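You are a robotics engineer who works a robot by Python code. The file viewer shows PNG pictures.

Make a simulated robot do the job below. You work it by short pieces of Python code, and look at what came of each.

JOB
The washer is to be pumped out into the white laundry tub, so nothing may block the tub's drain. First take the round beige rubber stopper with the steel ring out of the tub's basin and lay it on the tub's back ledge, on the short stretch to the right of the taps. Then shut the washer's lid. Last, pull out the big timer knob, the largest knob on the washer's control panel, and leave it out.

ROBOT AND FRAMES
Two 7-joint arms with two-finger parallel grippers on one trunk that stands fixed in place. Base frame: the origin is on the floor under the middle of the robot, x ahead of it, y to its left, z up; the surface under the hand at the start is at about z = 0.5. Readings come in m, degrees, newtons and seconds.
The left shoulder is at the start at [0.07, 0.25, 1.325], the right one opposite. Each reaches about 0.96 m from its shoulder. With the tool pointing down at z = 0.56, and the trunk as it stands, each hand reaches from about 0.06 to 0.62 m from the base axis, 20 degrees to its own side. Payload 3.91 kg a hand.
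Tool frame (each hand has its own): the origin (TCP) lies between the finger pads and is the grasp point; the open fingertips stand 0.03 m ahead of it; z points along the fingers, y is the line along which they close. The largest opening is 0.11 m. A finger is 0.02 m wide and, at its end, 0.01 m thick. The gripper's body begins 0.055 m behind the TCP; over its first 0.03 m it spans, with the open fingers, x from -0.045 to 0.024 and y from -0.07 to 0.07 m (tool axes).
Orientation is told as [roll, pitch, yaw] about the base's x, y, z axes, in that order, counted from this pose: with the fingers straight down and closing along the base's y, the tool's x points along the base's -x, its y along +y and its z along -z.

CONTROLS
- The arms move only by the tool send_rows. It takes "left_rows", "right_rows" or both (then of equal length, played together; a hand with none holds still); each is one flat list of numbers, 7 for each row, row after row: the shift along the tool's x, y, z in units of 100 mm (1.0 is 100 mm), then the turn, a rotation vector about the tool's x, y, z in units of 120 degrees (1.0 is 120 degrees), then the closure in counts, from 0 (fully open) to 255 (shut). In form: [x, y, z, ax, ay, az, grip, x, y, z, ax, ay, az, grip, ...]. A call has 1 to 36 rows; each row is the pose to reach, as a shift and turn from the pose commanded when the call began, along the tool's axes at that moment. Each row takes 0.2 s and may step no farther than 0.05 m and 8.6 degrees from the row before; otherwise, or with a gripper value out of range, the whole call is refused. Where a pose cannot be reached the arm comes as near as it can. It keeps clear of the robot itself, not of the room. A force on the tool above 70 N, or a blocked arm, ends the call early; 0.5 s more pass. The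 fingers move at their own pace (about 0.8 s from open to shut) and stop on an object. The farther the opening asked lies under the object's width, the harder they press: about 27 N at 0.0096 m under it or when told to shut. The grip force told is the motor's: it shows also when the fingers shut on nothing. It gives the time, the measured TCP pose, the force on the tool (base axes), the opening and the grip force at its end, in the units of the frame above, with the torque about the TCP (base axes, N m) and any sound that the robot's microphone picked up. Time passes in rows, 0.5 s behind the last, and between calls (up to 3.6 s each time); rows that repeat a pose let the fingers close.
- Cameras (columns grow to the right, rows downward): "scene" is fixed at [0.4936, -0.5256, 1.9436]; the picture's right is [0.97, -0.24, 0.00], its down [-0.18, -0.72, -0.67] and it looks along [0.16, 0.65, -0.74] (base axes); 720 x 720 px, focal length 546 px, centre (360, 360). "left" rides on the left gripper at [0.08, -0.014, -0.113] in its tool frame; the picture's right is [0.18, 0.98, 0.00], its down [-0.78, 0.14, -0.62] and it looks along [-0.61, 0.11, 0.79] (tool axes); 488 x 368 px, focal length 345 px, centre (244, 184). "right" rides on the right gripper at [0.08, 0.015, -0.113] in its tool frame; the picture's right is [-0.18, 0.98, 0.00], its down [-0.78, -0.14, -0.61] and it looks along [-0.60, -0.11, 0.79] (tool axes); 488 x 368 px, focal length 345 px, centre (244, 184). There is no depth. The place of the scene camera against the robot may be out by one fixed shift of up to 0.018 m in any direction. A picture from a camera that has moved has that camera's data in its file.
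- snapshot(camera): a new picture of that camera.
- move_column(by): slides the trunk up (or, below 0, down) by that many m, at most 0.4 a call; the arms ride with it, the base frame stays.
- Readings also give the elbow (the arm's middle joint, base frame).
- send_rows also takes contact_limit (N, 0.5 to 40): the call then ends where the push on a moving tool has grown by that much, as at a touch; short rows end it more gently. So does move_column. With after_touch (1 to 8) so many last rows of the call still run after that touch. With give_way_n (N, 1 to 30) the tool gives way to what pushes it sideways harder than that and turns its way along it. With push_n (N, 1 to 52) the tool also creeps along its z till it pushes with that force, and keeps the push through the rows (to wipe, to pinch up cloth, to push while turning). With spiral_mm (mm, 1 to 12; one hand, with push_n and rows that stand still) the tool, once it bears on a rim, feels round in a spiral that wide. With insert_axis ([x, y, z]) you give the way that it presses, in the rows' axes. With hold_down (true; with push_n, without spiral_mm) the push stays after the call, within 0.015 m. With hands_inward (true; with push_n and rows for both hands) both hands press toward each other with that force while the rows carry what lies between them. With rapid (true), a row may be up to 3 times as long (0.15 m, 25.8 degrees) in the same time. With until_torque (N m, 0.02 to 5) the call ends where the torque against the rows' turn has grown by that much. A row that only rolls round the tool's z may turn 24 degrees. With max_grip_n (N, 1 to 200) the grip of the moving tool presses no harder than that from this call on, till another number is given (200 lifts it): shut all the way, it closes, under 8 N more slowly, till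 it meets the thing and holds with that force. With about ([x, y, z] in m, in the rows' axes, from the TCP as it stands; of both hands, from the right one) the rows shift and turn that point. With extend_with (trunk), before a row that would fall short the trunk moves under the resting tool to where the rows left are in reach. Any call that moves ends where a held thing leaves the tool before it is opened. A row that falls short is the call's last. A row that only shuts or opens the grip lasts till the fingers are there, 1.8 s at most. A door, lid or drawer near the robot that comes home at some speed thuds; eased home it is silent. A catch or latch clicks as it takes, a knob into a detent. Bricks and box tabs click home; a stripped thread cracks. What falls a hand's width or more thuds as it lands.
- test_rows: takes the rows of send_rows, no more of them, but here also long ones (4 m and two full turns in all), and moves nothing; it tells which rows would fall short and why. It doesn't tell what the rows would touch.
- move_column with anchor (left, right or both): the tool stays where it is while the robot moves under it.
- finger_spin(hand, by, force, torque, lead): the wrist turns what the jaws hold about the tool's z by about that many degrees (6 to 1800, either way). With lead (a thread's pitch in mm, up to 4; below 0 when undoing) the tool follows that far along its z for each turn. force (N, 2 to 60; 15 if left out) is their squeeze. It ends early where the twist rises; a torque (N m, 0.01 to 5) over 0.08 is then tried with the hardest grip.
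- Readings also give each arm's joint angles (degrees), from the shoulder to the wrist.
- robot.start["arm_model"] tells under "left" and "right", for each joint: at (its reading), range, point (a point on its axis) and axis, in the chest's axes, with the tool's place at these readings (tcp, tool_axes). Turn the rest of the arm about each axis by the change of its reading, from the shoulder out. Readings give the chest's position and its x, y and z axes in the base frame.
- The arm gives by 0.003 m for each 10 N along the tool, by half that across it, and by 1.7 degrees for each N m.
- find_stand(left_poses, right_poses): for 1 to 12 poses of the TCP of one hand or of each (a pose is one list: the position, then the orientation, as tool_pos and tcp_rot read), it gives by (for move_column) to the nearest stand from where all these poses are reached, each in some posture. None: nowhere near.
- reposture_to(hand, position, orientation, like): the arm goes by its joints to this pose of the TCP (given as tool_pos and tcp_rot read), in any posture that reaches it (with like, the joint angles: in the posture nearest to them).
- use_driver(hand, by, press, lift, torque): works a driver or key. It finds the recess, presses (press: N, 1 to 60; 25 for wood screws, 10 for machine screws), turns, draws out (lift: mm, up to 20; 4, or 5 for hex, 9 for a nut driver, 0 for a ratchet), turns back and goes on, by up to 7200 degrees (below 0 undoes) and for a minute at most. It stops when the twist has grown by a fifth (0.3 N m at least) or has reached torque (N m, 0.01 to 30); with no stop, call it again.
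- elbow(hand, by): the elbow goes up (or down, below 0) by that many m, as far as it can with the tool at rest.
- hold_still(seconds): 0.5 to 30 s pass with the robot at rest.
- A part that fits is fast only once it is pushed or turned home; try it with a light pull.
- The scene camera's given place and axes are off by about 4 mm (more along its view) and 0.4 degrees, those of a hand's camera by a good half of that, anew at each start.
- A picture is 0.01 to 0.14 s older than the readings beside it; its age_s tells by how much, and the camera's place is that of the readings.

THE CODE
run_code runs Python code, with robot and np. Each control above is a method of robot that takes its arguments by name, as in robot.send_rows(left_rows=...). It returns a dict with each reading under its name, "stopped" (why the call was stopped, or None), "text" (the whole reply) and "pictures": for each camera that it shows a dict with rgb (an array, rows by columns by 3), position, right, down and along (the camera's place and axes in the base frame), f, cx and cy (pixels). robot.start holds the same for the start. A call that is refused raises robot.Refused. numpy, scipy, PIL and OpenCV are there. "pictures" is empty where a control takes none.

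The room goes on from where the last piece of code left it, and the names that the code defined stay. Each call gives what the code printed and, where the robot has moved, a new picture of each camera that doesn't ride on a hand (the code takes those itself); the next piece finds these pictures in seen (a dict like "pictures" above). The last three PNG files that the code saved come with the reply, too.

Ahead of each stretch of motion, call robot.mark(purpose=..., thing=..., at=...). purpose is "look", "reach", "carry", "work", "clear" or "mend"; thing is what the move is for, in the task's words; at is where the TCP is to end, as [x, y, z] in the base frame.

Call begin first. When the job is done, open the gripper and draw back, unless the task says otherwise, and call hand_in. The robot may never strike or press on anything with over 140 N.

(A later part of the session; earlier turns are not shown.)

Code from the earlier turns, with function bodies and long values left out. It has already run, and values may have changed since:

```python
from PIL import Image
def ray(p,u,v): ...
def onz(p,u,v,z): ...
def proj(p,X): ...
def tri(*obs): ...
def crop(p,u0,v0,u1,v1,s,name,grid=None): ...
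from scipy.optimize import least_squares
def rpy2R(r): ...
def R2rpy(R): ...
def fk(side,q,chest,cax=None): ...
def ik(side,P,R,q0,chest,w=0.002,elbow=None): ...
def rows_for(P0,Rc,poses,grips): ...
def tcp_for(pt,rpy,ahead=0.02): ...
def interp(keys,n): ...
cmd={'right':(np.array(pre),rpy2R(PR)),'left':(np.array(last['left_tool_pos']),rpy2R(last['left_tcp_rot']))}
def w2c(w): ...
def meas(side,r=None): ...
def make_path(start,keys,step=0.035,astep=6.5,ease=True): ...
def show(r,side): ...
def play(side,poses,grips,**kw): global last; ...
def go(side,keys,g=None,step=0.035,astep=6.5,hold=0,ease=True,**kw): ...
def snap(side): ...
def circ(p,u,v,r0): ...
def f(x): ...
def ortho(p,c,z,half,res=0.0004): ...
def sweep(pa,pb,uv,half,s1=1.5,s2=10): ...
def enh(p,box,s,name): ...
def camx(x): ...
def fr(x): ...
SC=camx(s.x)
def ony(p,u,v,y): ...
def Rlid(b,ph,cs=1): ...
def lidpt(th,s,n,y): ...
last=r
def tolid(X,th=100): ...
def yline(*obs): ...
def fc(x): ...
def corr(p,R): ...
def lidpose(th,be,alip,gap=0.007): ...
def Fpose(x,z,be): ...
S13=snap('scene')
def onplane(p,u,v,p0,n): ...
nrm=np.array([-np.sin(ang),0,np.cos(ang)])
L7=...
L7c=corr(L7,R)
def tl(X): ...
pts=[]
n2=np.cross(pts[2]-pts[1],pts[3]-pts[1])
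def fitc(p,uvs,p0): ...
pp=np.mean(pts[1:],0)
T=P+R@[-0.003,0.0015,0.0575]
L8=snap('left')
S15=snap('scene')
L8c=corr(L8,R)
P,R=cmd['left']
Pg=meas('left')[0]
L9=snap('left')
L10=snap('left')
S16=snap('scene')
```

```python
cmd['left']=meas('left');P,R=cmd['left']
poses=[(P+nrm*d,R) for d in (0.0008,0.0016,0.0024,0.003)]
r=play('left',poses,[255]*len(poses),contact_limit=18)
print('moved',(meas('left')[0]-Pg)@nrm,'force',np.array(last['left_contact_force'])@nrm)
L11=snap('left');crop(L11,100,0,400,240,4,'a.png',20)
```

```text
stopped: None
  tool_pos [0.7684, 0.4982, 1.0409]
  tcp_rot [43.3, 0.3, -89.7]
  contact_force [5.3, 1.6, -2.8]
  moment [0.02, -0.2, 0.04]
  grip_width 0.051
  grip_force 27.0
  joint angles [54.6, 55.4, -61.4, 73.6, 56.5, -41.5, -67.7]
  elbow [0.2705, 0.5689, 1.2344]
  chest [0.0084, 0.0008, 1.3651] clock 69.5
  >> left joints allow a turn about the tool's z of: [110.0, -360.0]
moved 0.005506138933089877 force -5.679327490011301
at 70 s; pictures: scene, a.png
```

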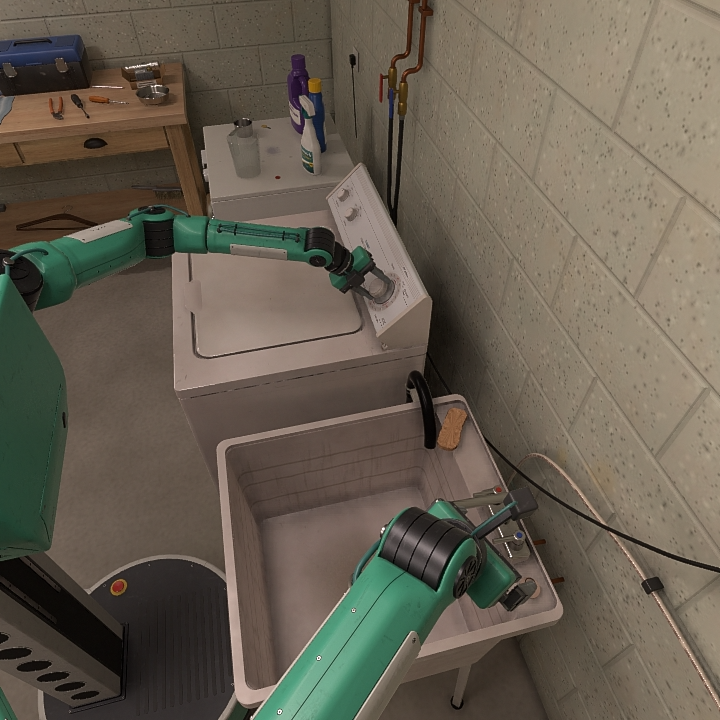

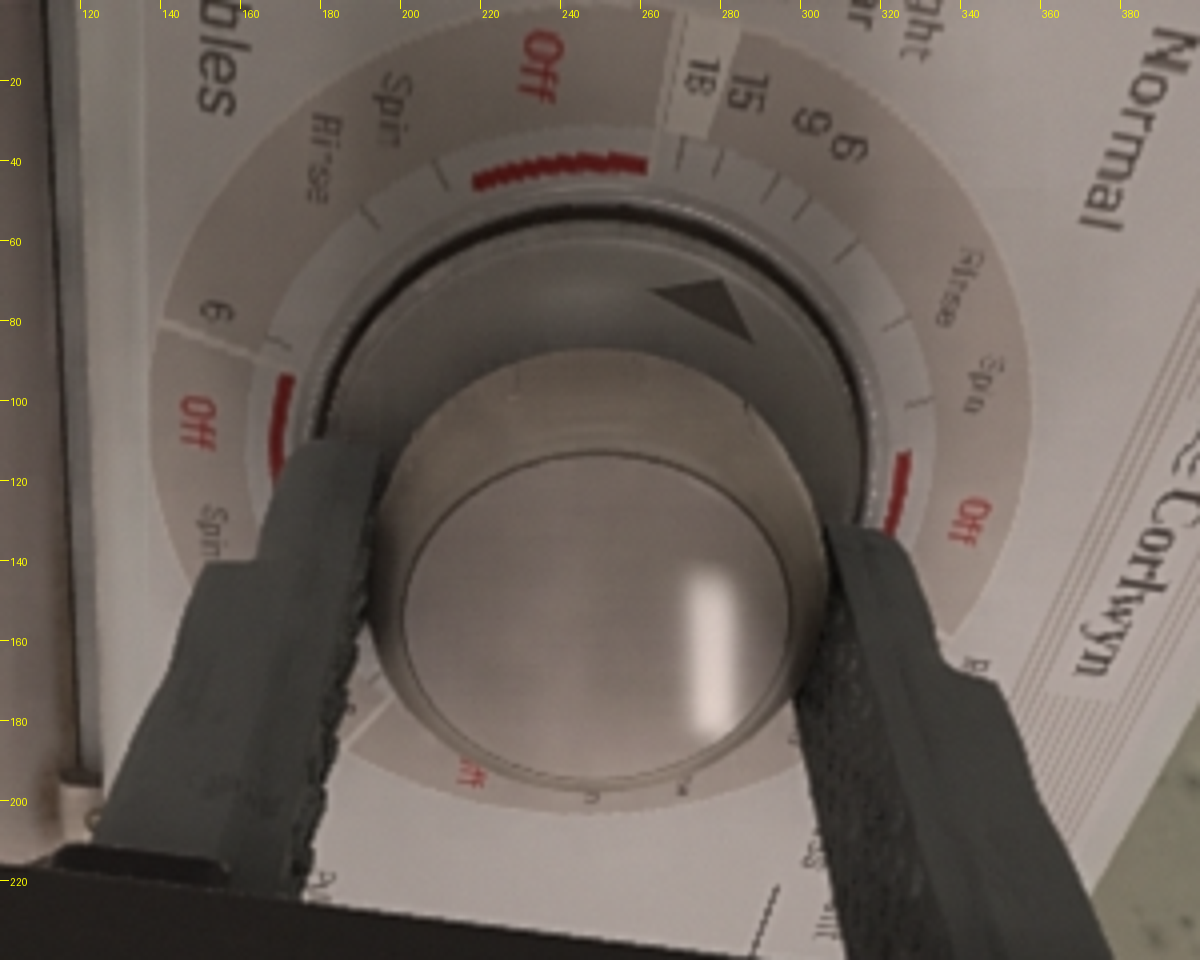

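```python
cmd['left']=meas('left');P,R=cmd['left']
poses=[(P+nrm*d,R) for d in np.arange(0.001,0.0071,0.001)]
r=play('left',poses,[255]*len(poses),contact_limit=11)
print('moved',(meas('left')[0]-Pg)@nrm,'force',np.array(last['left_contact_force'])@nrm)
L12=snap('left');crop(L12,100,0,400,240,4,'a.png',20)
```

```text
(resynced)
stopped: stopped in row 7 (left hand): the force on the tool changed by as much as was asked; the commanded pose now lies on the row's line, as far along as the tool got
  tool_pos [0.7683, 0.4982, 1.041]
  tcp_rot [43.3, 0.3, -89.7]
  contact_force [7.0, 0.9, -2.8]
  moment [0.05, -0.43, 0.02]
  grip_width 0.051
  grip_force 26.8
  joint angles [54.6, 55.4, -61.3, 73.7, 56.5, -41.5, -67.8]
  elbow [0.271, 0.5691, 1.2329]
  chest [0.0087, 0.0007, 1.3652] clock 72.4
  >> left joints allow a turn about the tool's z of: [110.0, -360.0]
  >> stopped in row 7 (left hand): the force on the tool changed by as much as was asked; the commanded pose now lies on the row's line, as far along as the tool got
moved 0.005647511827760465 force -6.849530268690682
at 73 s; pictures: scene, a.png
```

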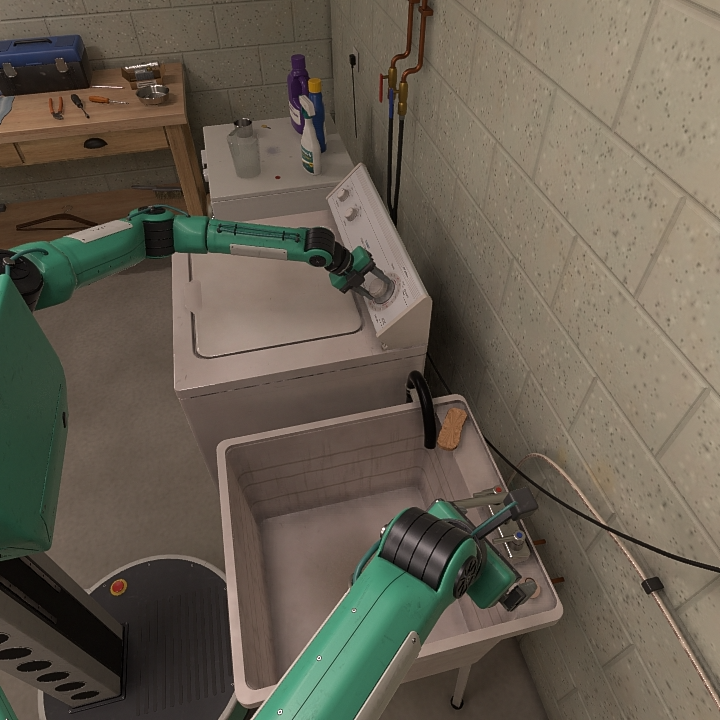

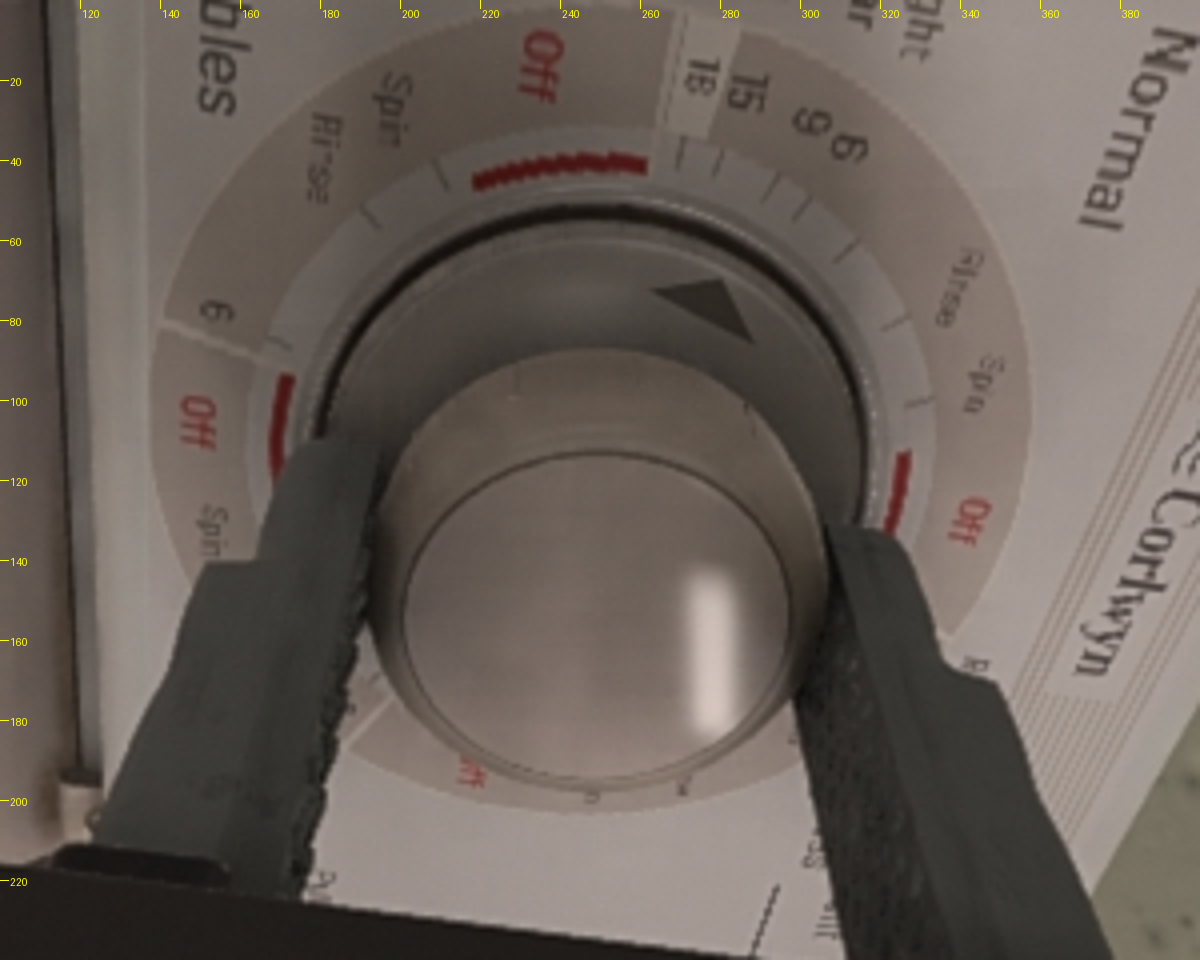

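```python
cmd['left']=meas('left');P,R=cmd['left']
T=P+0.20*nrm
robot.mark(purpose='clear',thing='timer knob',at=[float(x) for x in T])
poses=[(P,R)]+make_path(cmd['left'],[(T,R)],step=0.03)
r=play('left',poses,[w2c(0.072)]+[0]*(len(poses)-1))
L13=snap('left');crop(L13,0,0,488,368,2,'a.png',20)
S17=snap('scene')
im=Image.new('RGB',(1400,770))
for i,S in enumerate((S13,S17)): im.paste(Image.fromarray(S['rgb']).crop((360,265,410,320)).resize((700,770),Image.BICUBIC),(700*i,0))
im.save('b.png')
R8=snap('right');crop(R8,0,0,488,368,2,'c.png',20)
```

```text
stopped: None
  tool_pos [0.6287, 0.4993, 1.1876]
  tcp_rot [43.2, 0.2, -89.7]
  contact_force [0.0, -0.3, -0.8]
  moment [0.01, -0.04, -0.01]
  grip_width 0.11
  grip_force 0.0
  joint angles [54.4, 79.0, -55.3, 106.7, 61.7, -53.2, -57.1]
  elbow [0.1511, 0.6404, 1.3221]
  chest [0.0046, 0.0004, 1.3669] clock 75.9
  >> left joints allow a turn about the tool's z of: [110.0, -230.0]
at 77 s; pictures: scene, a.png, b.png, c.png
```

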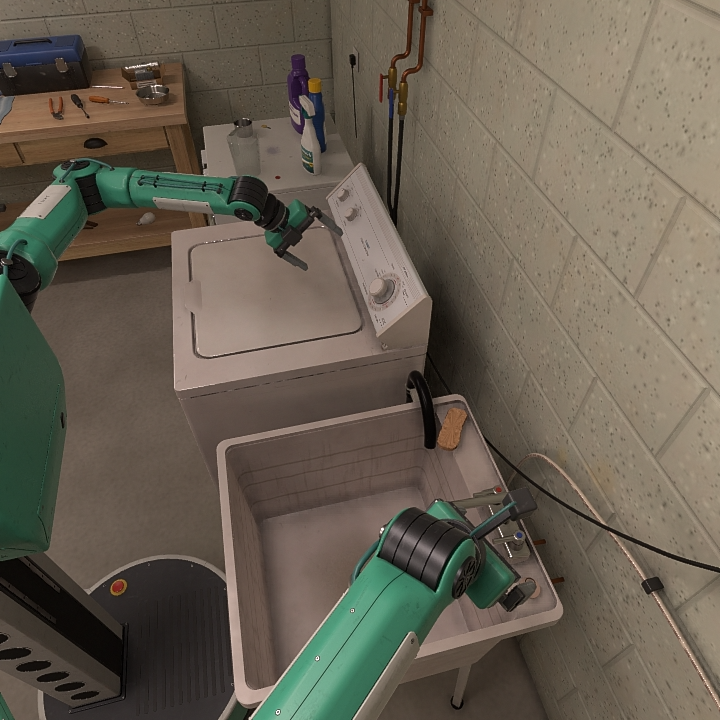

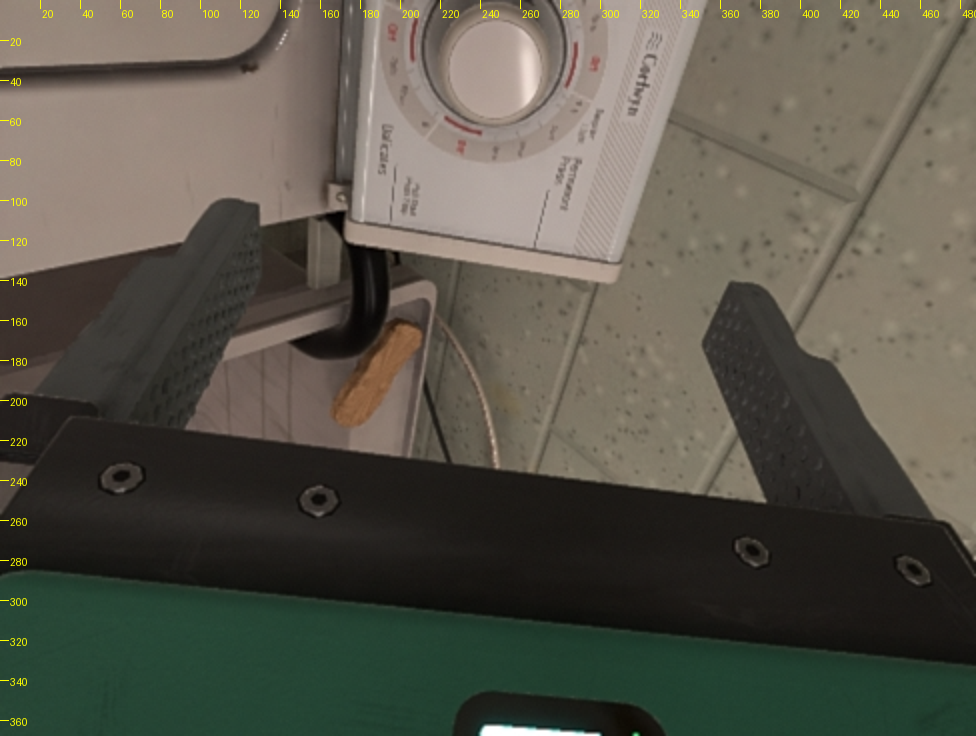

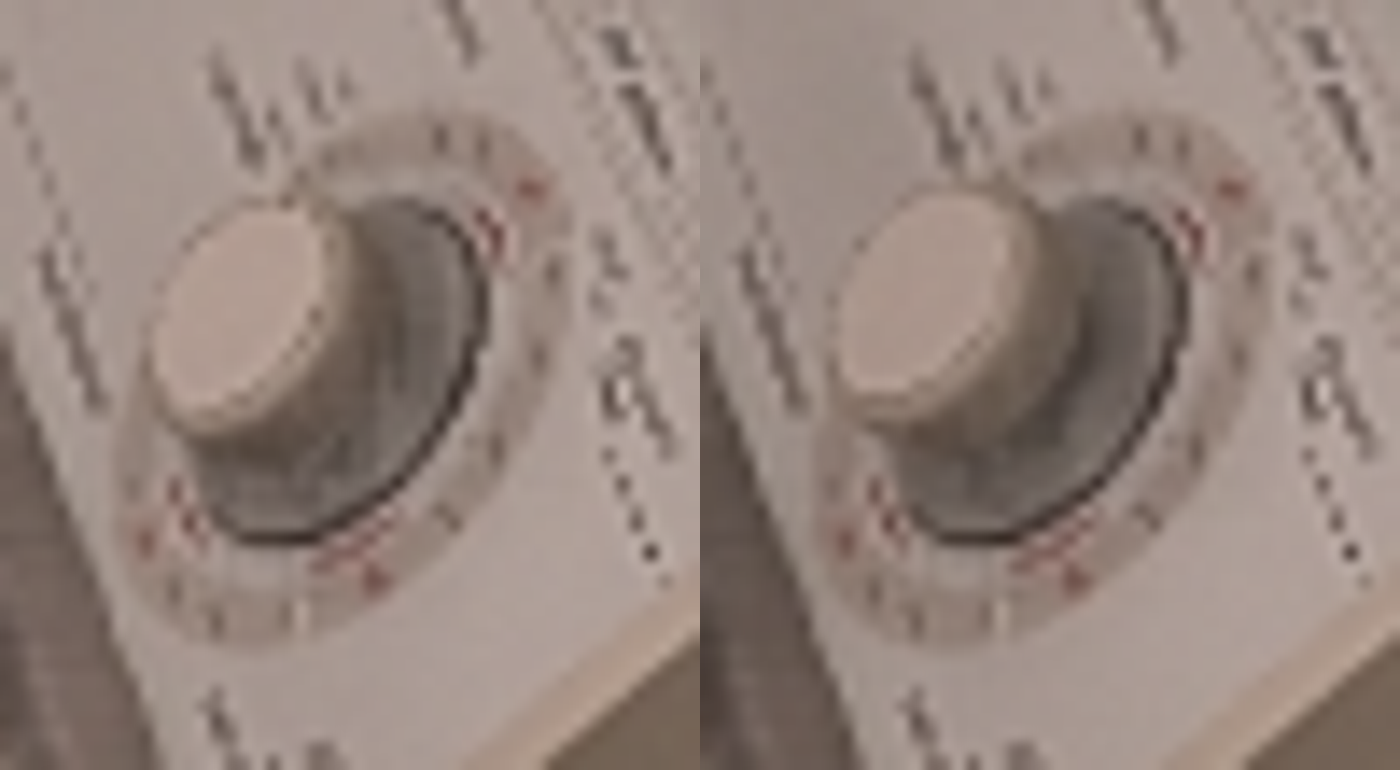

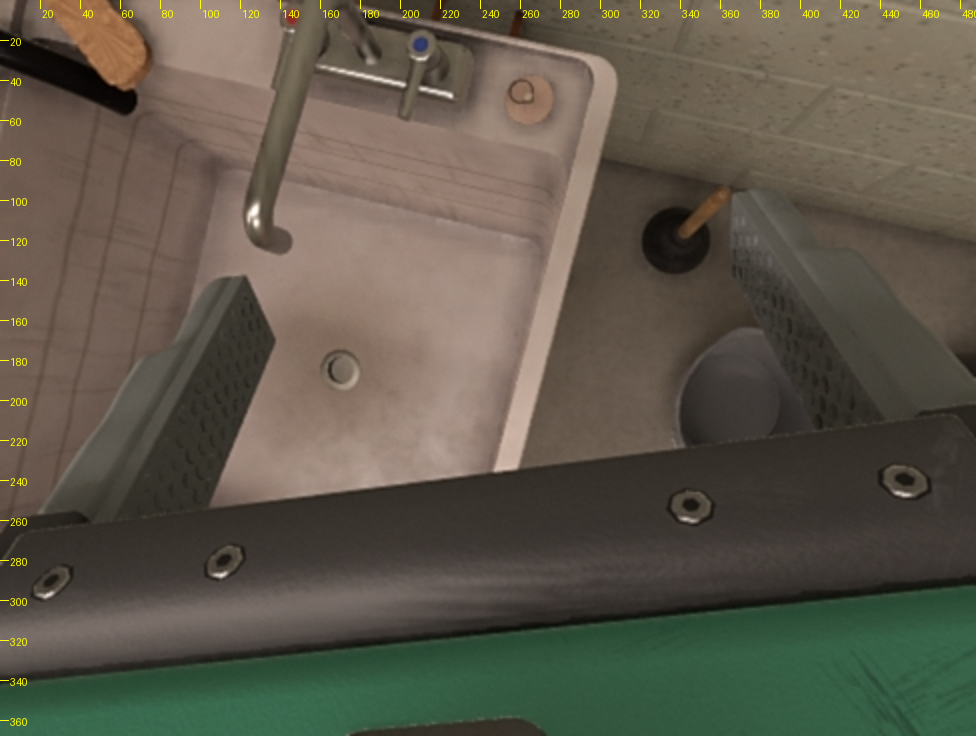

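Request:
hand_in()

```text
Handed in.
```

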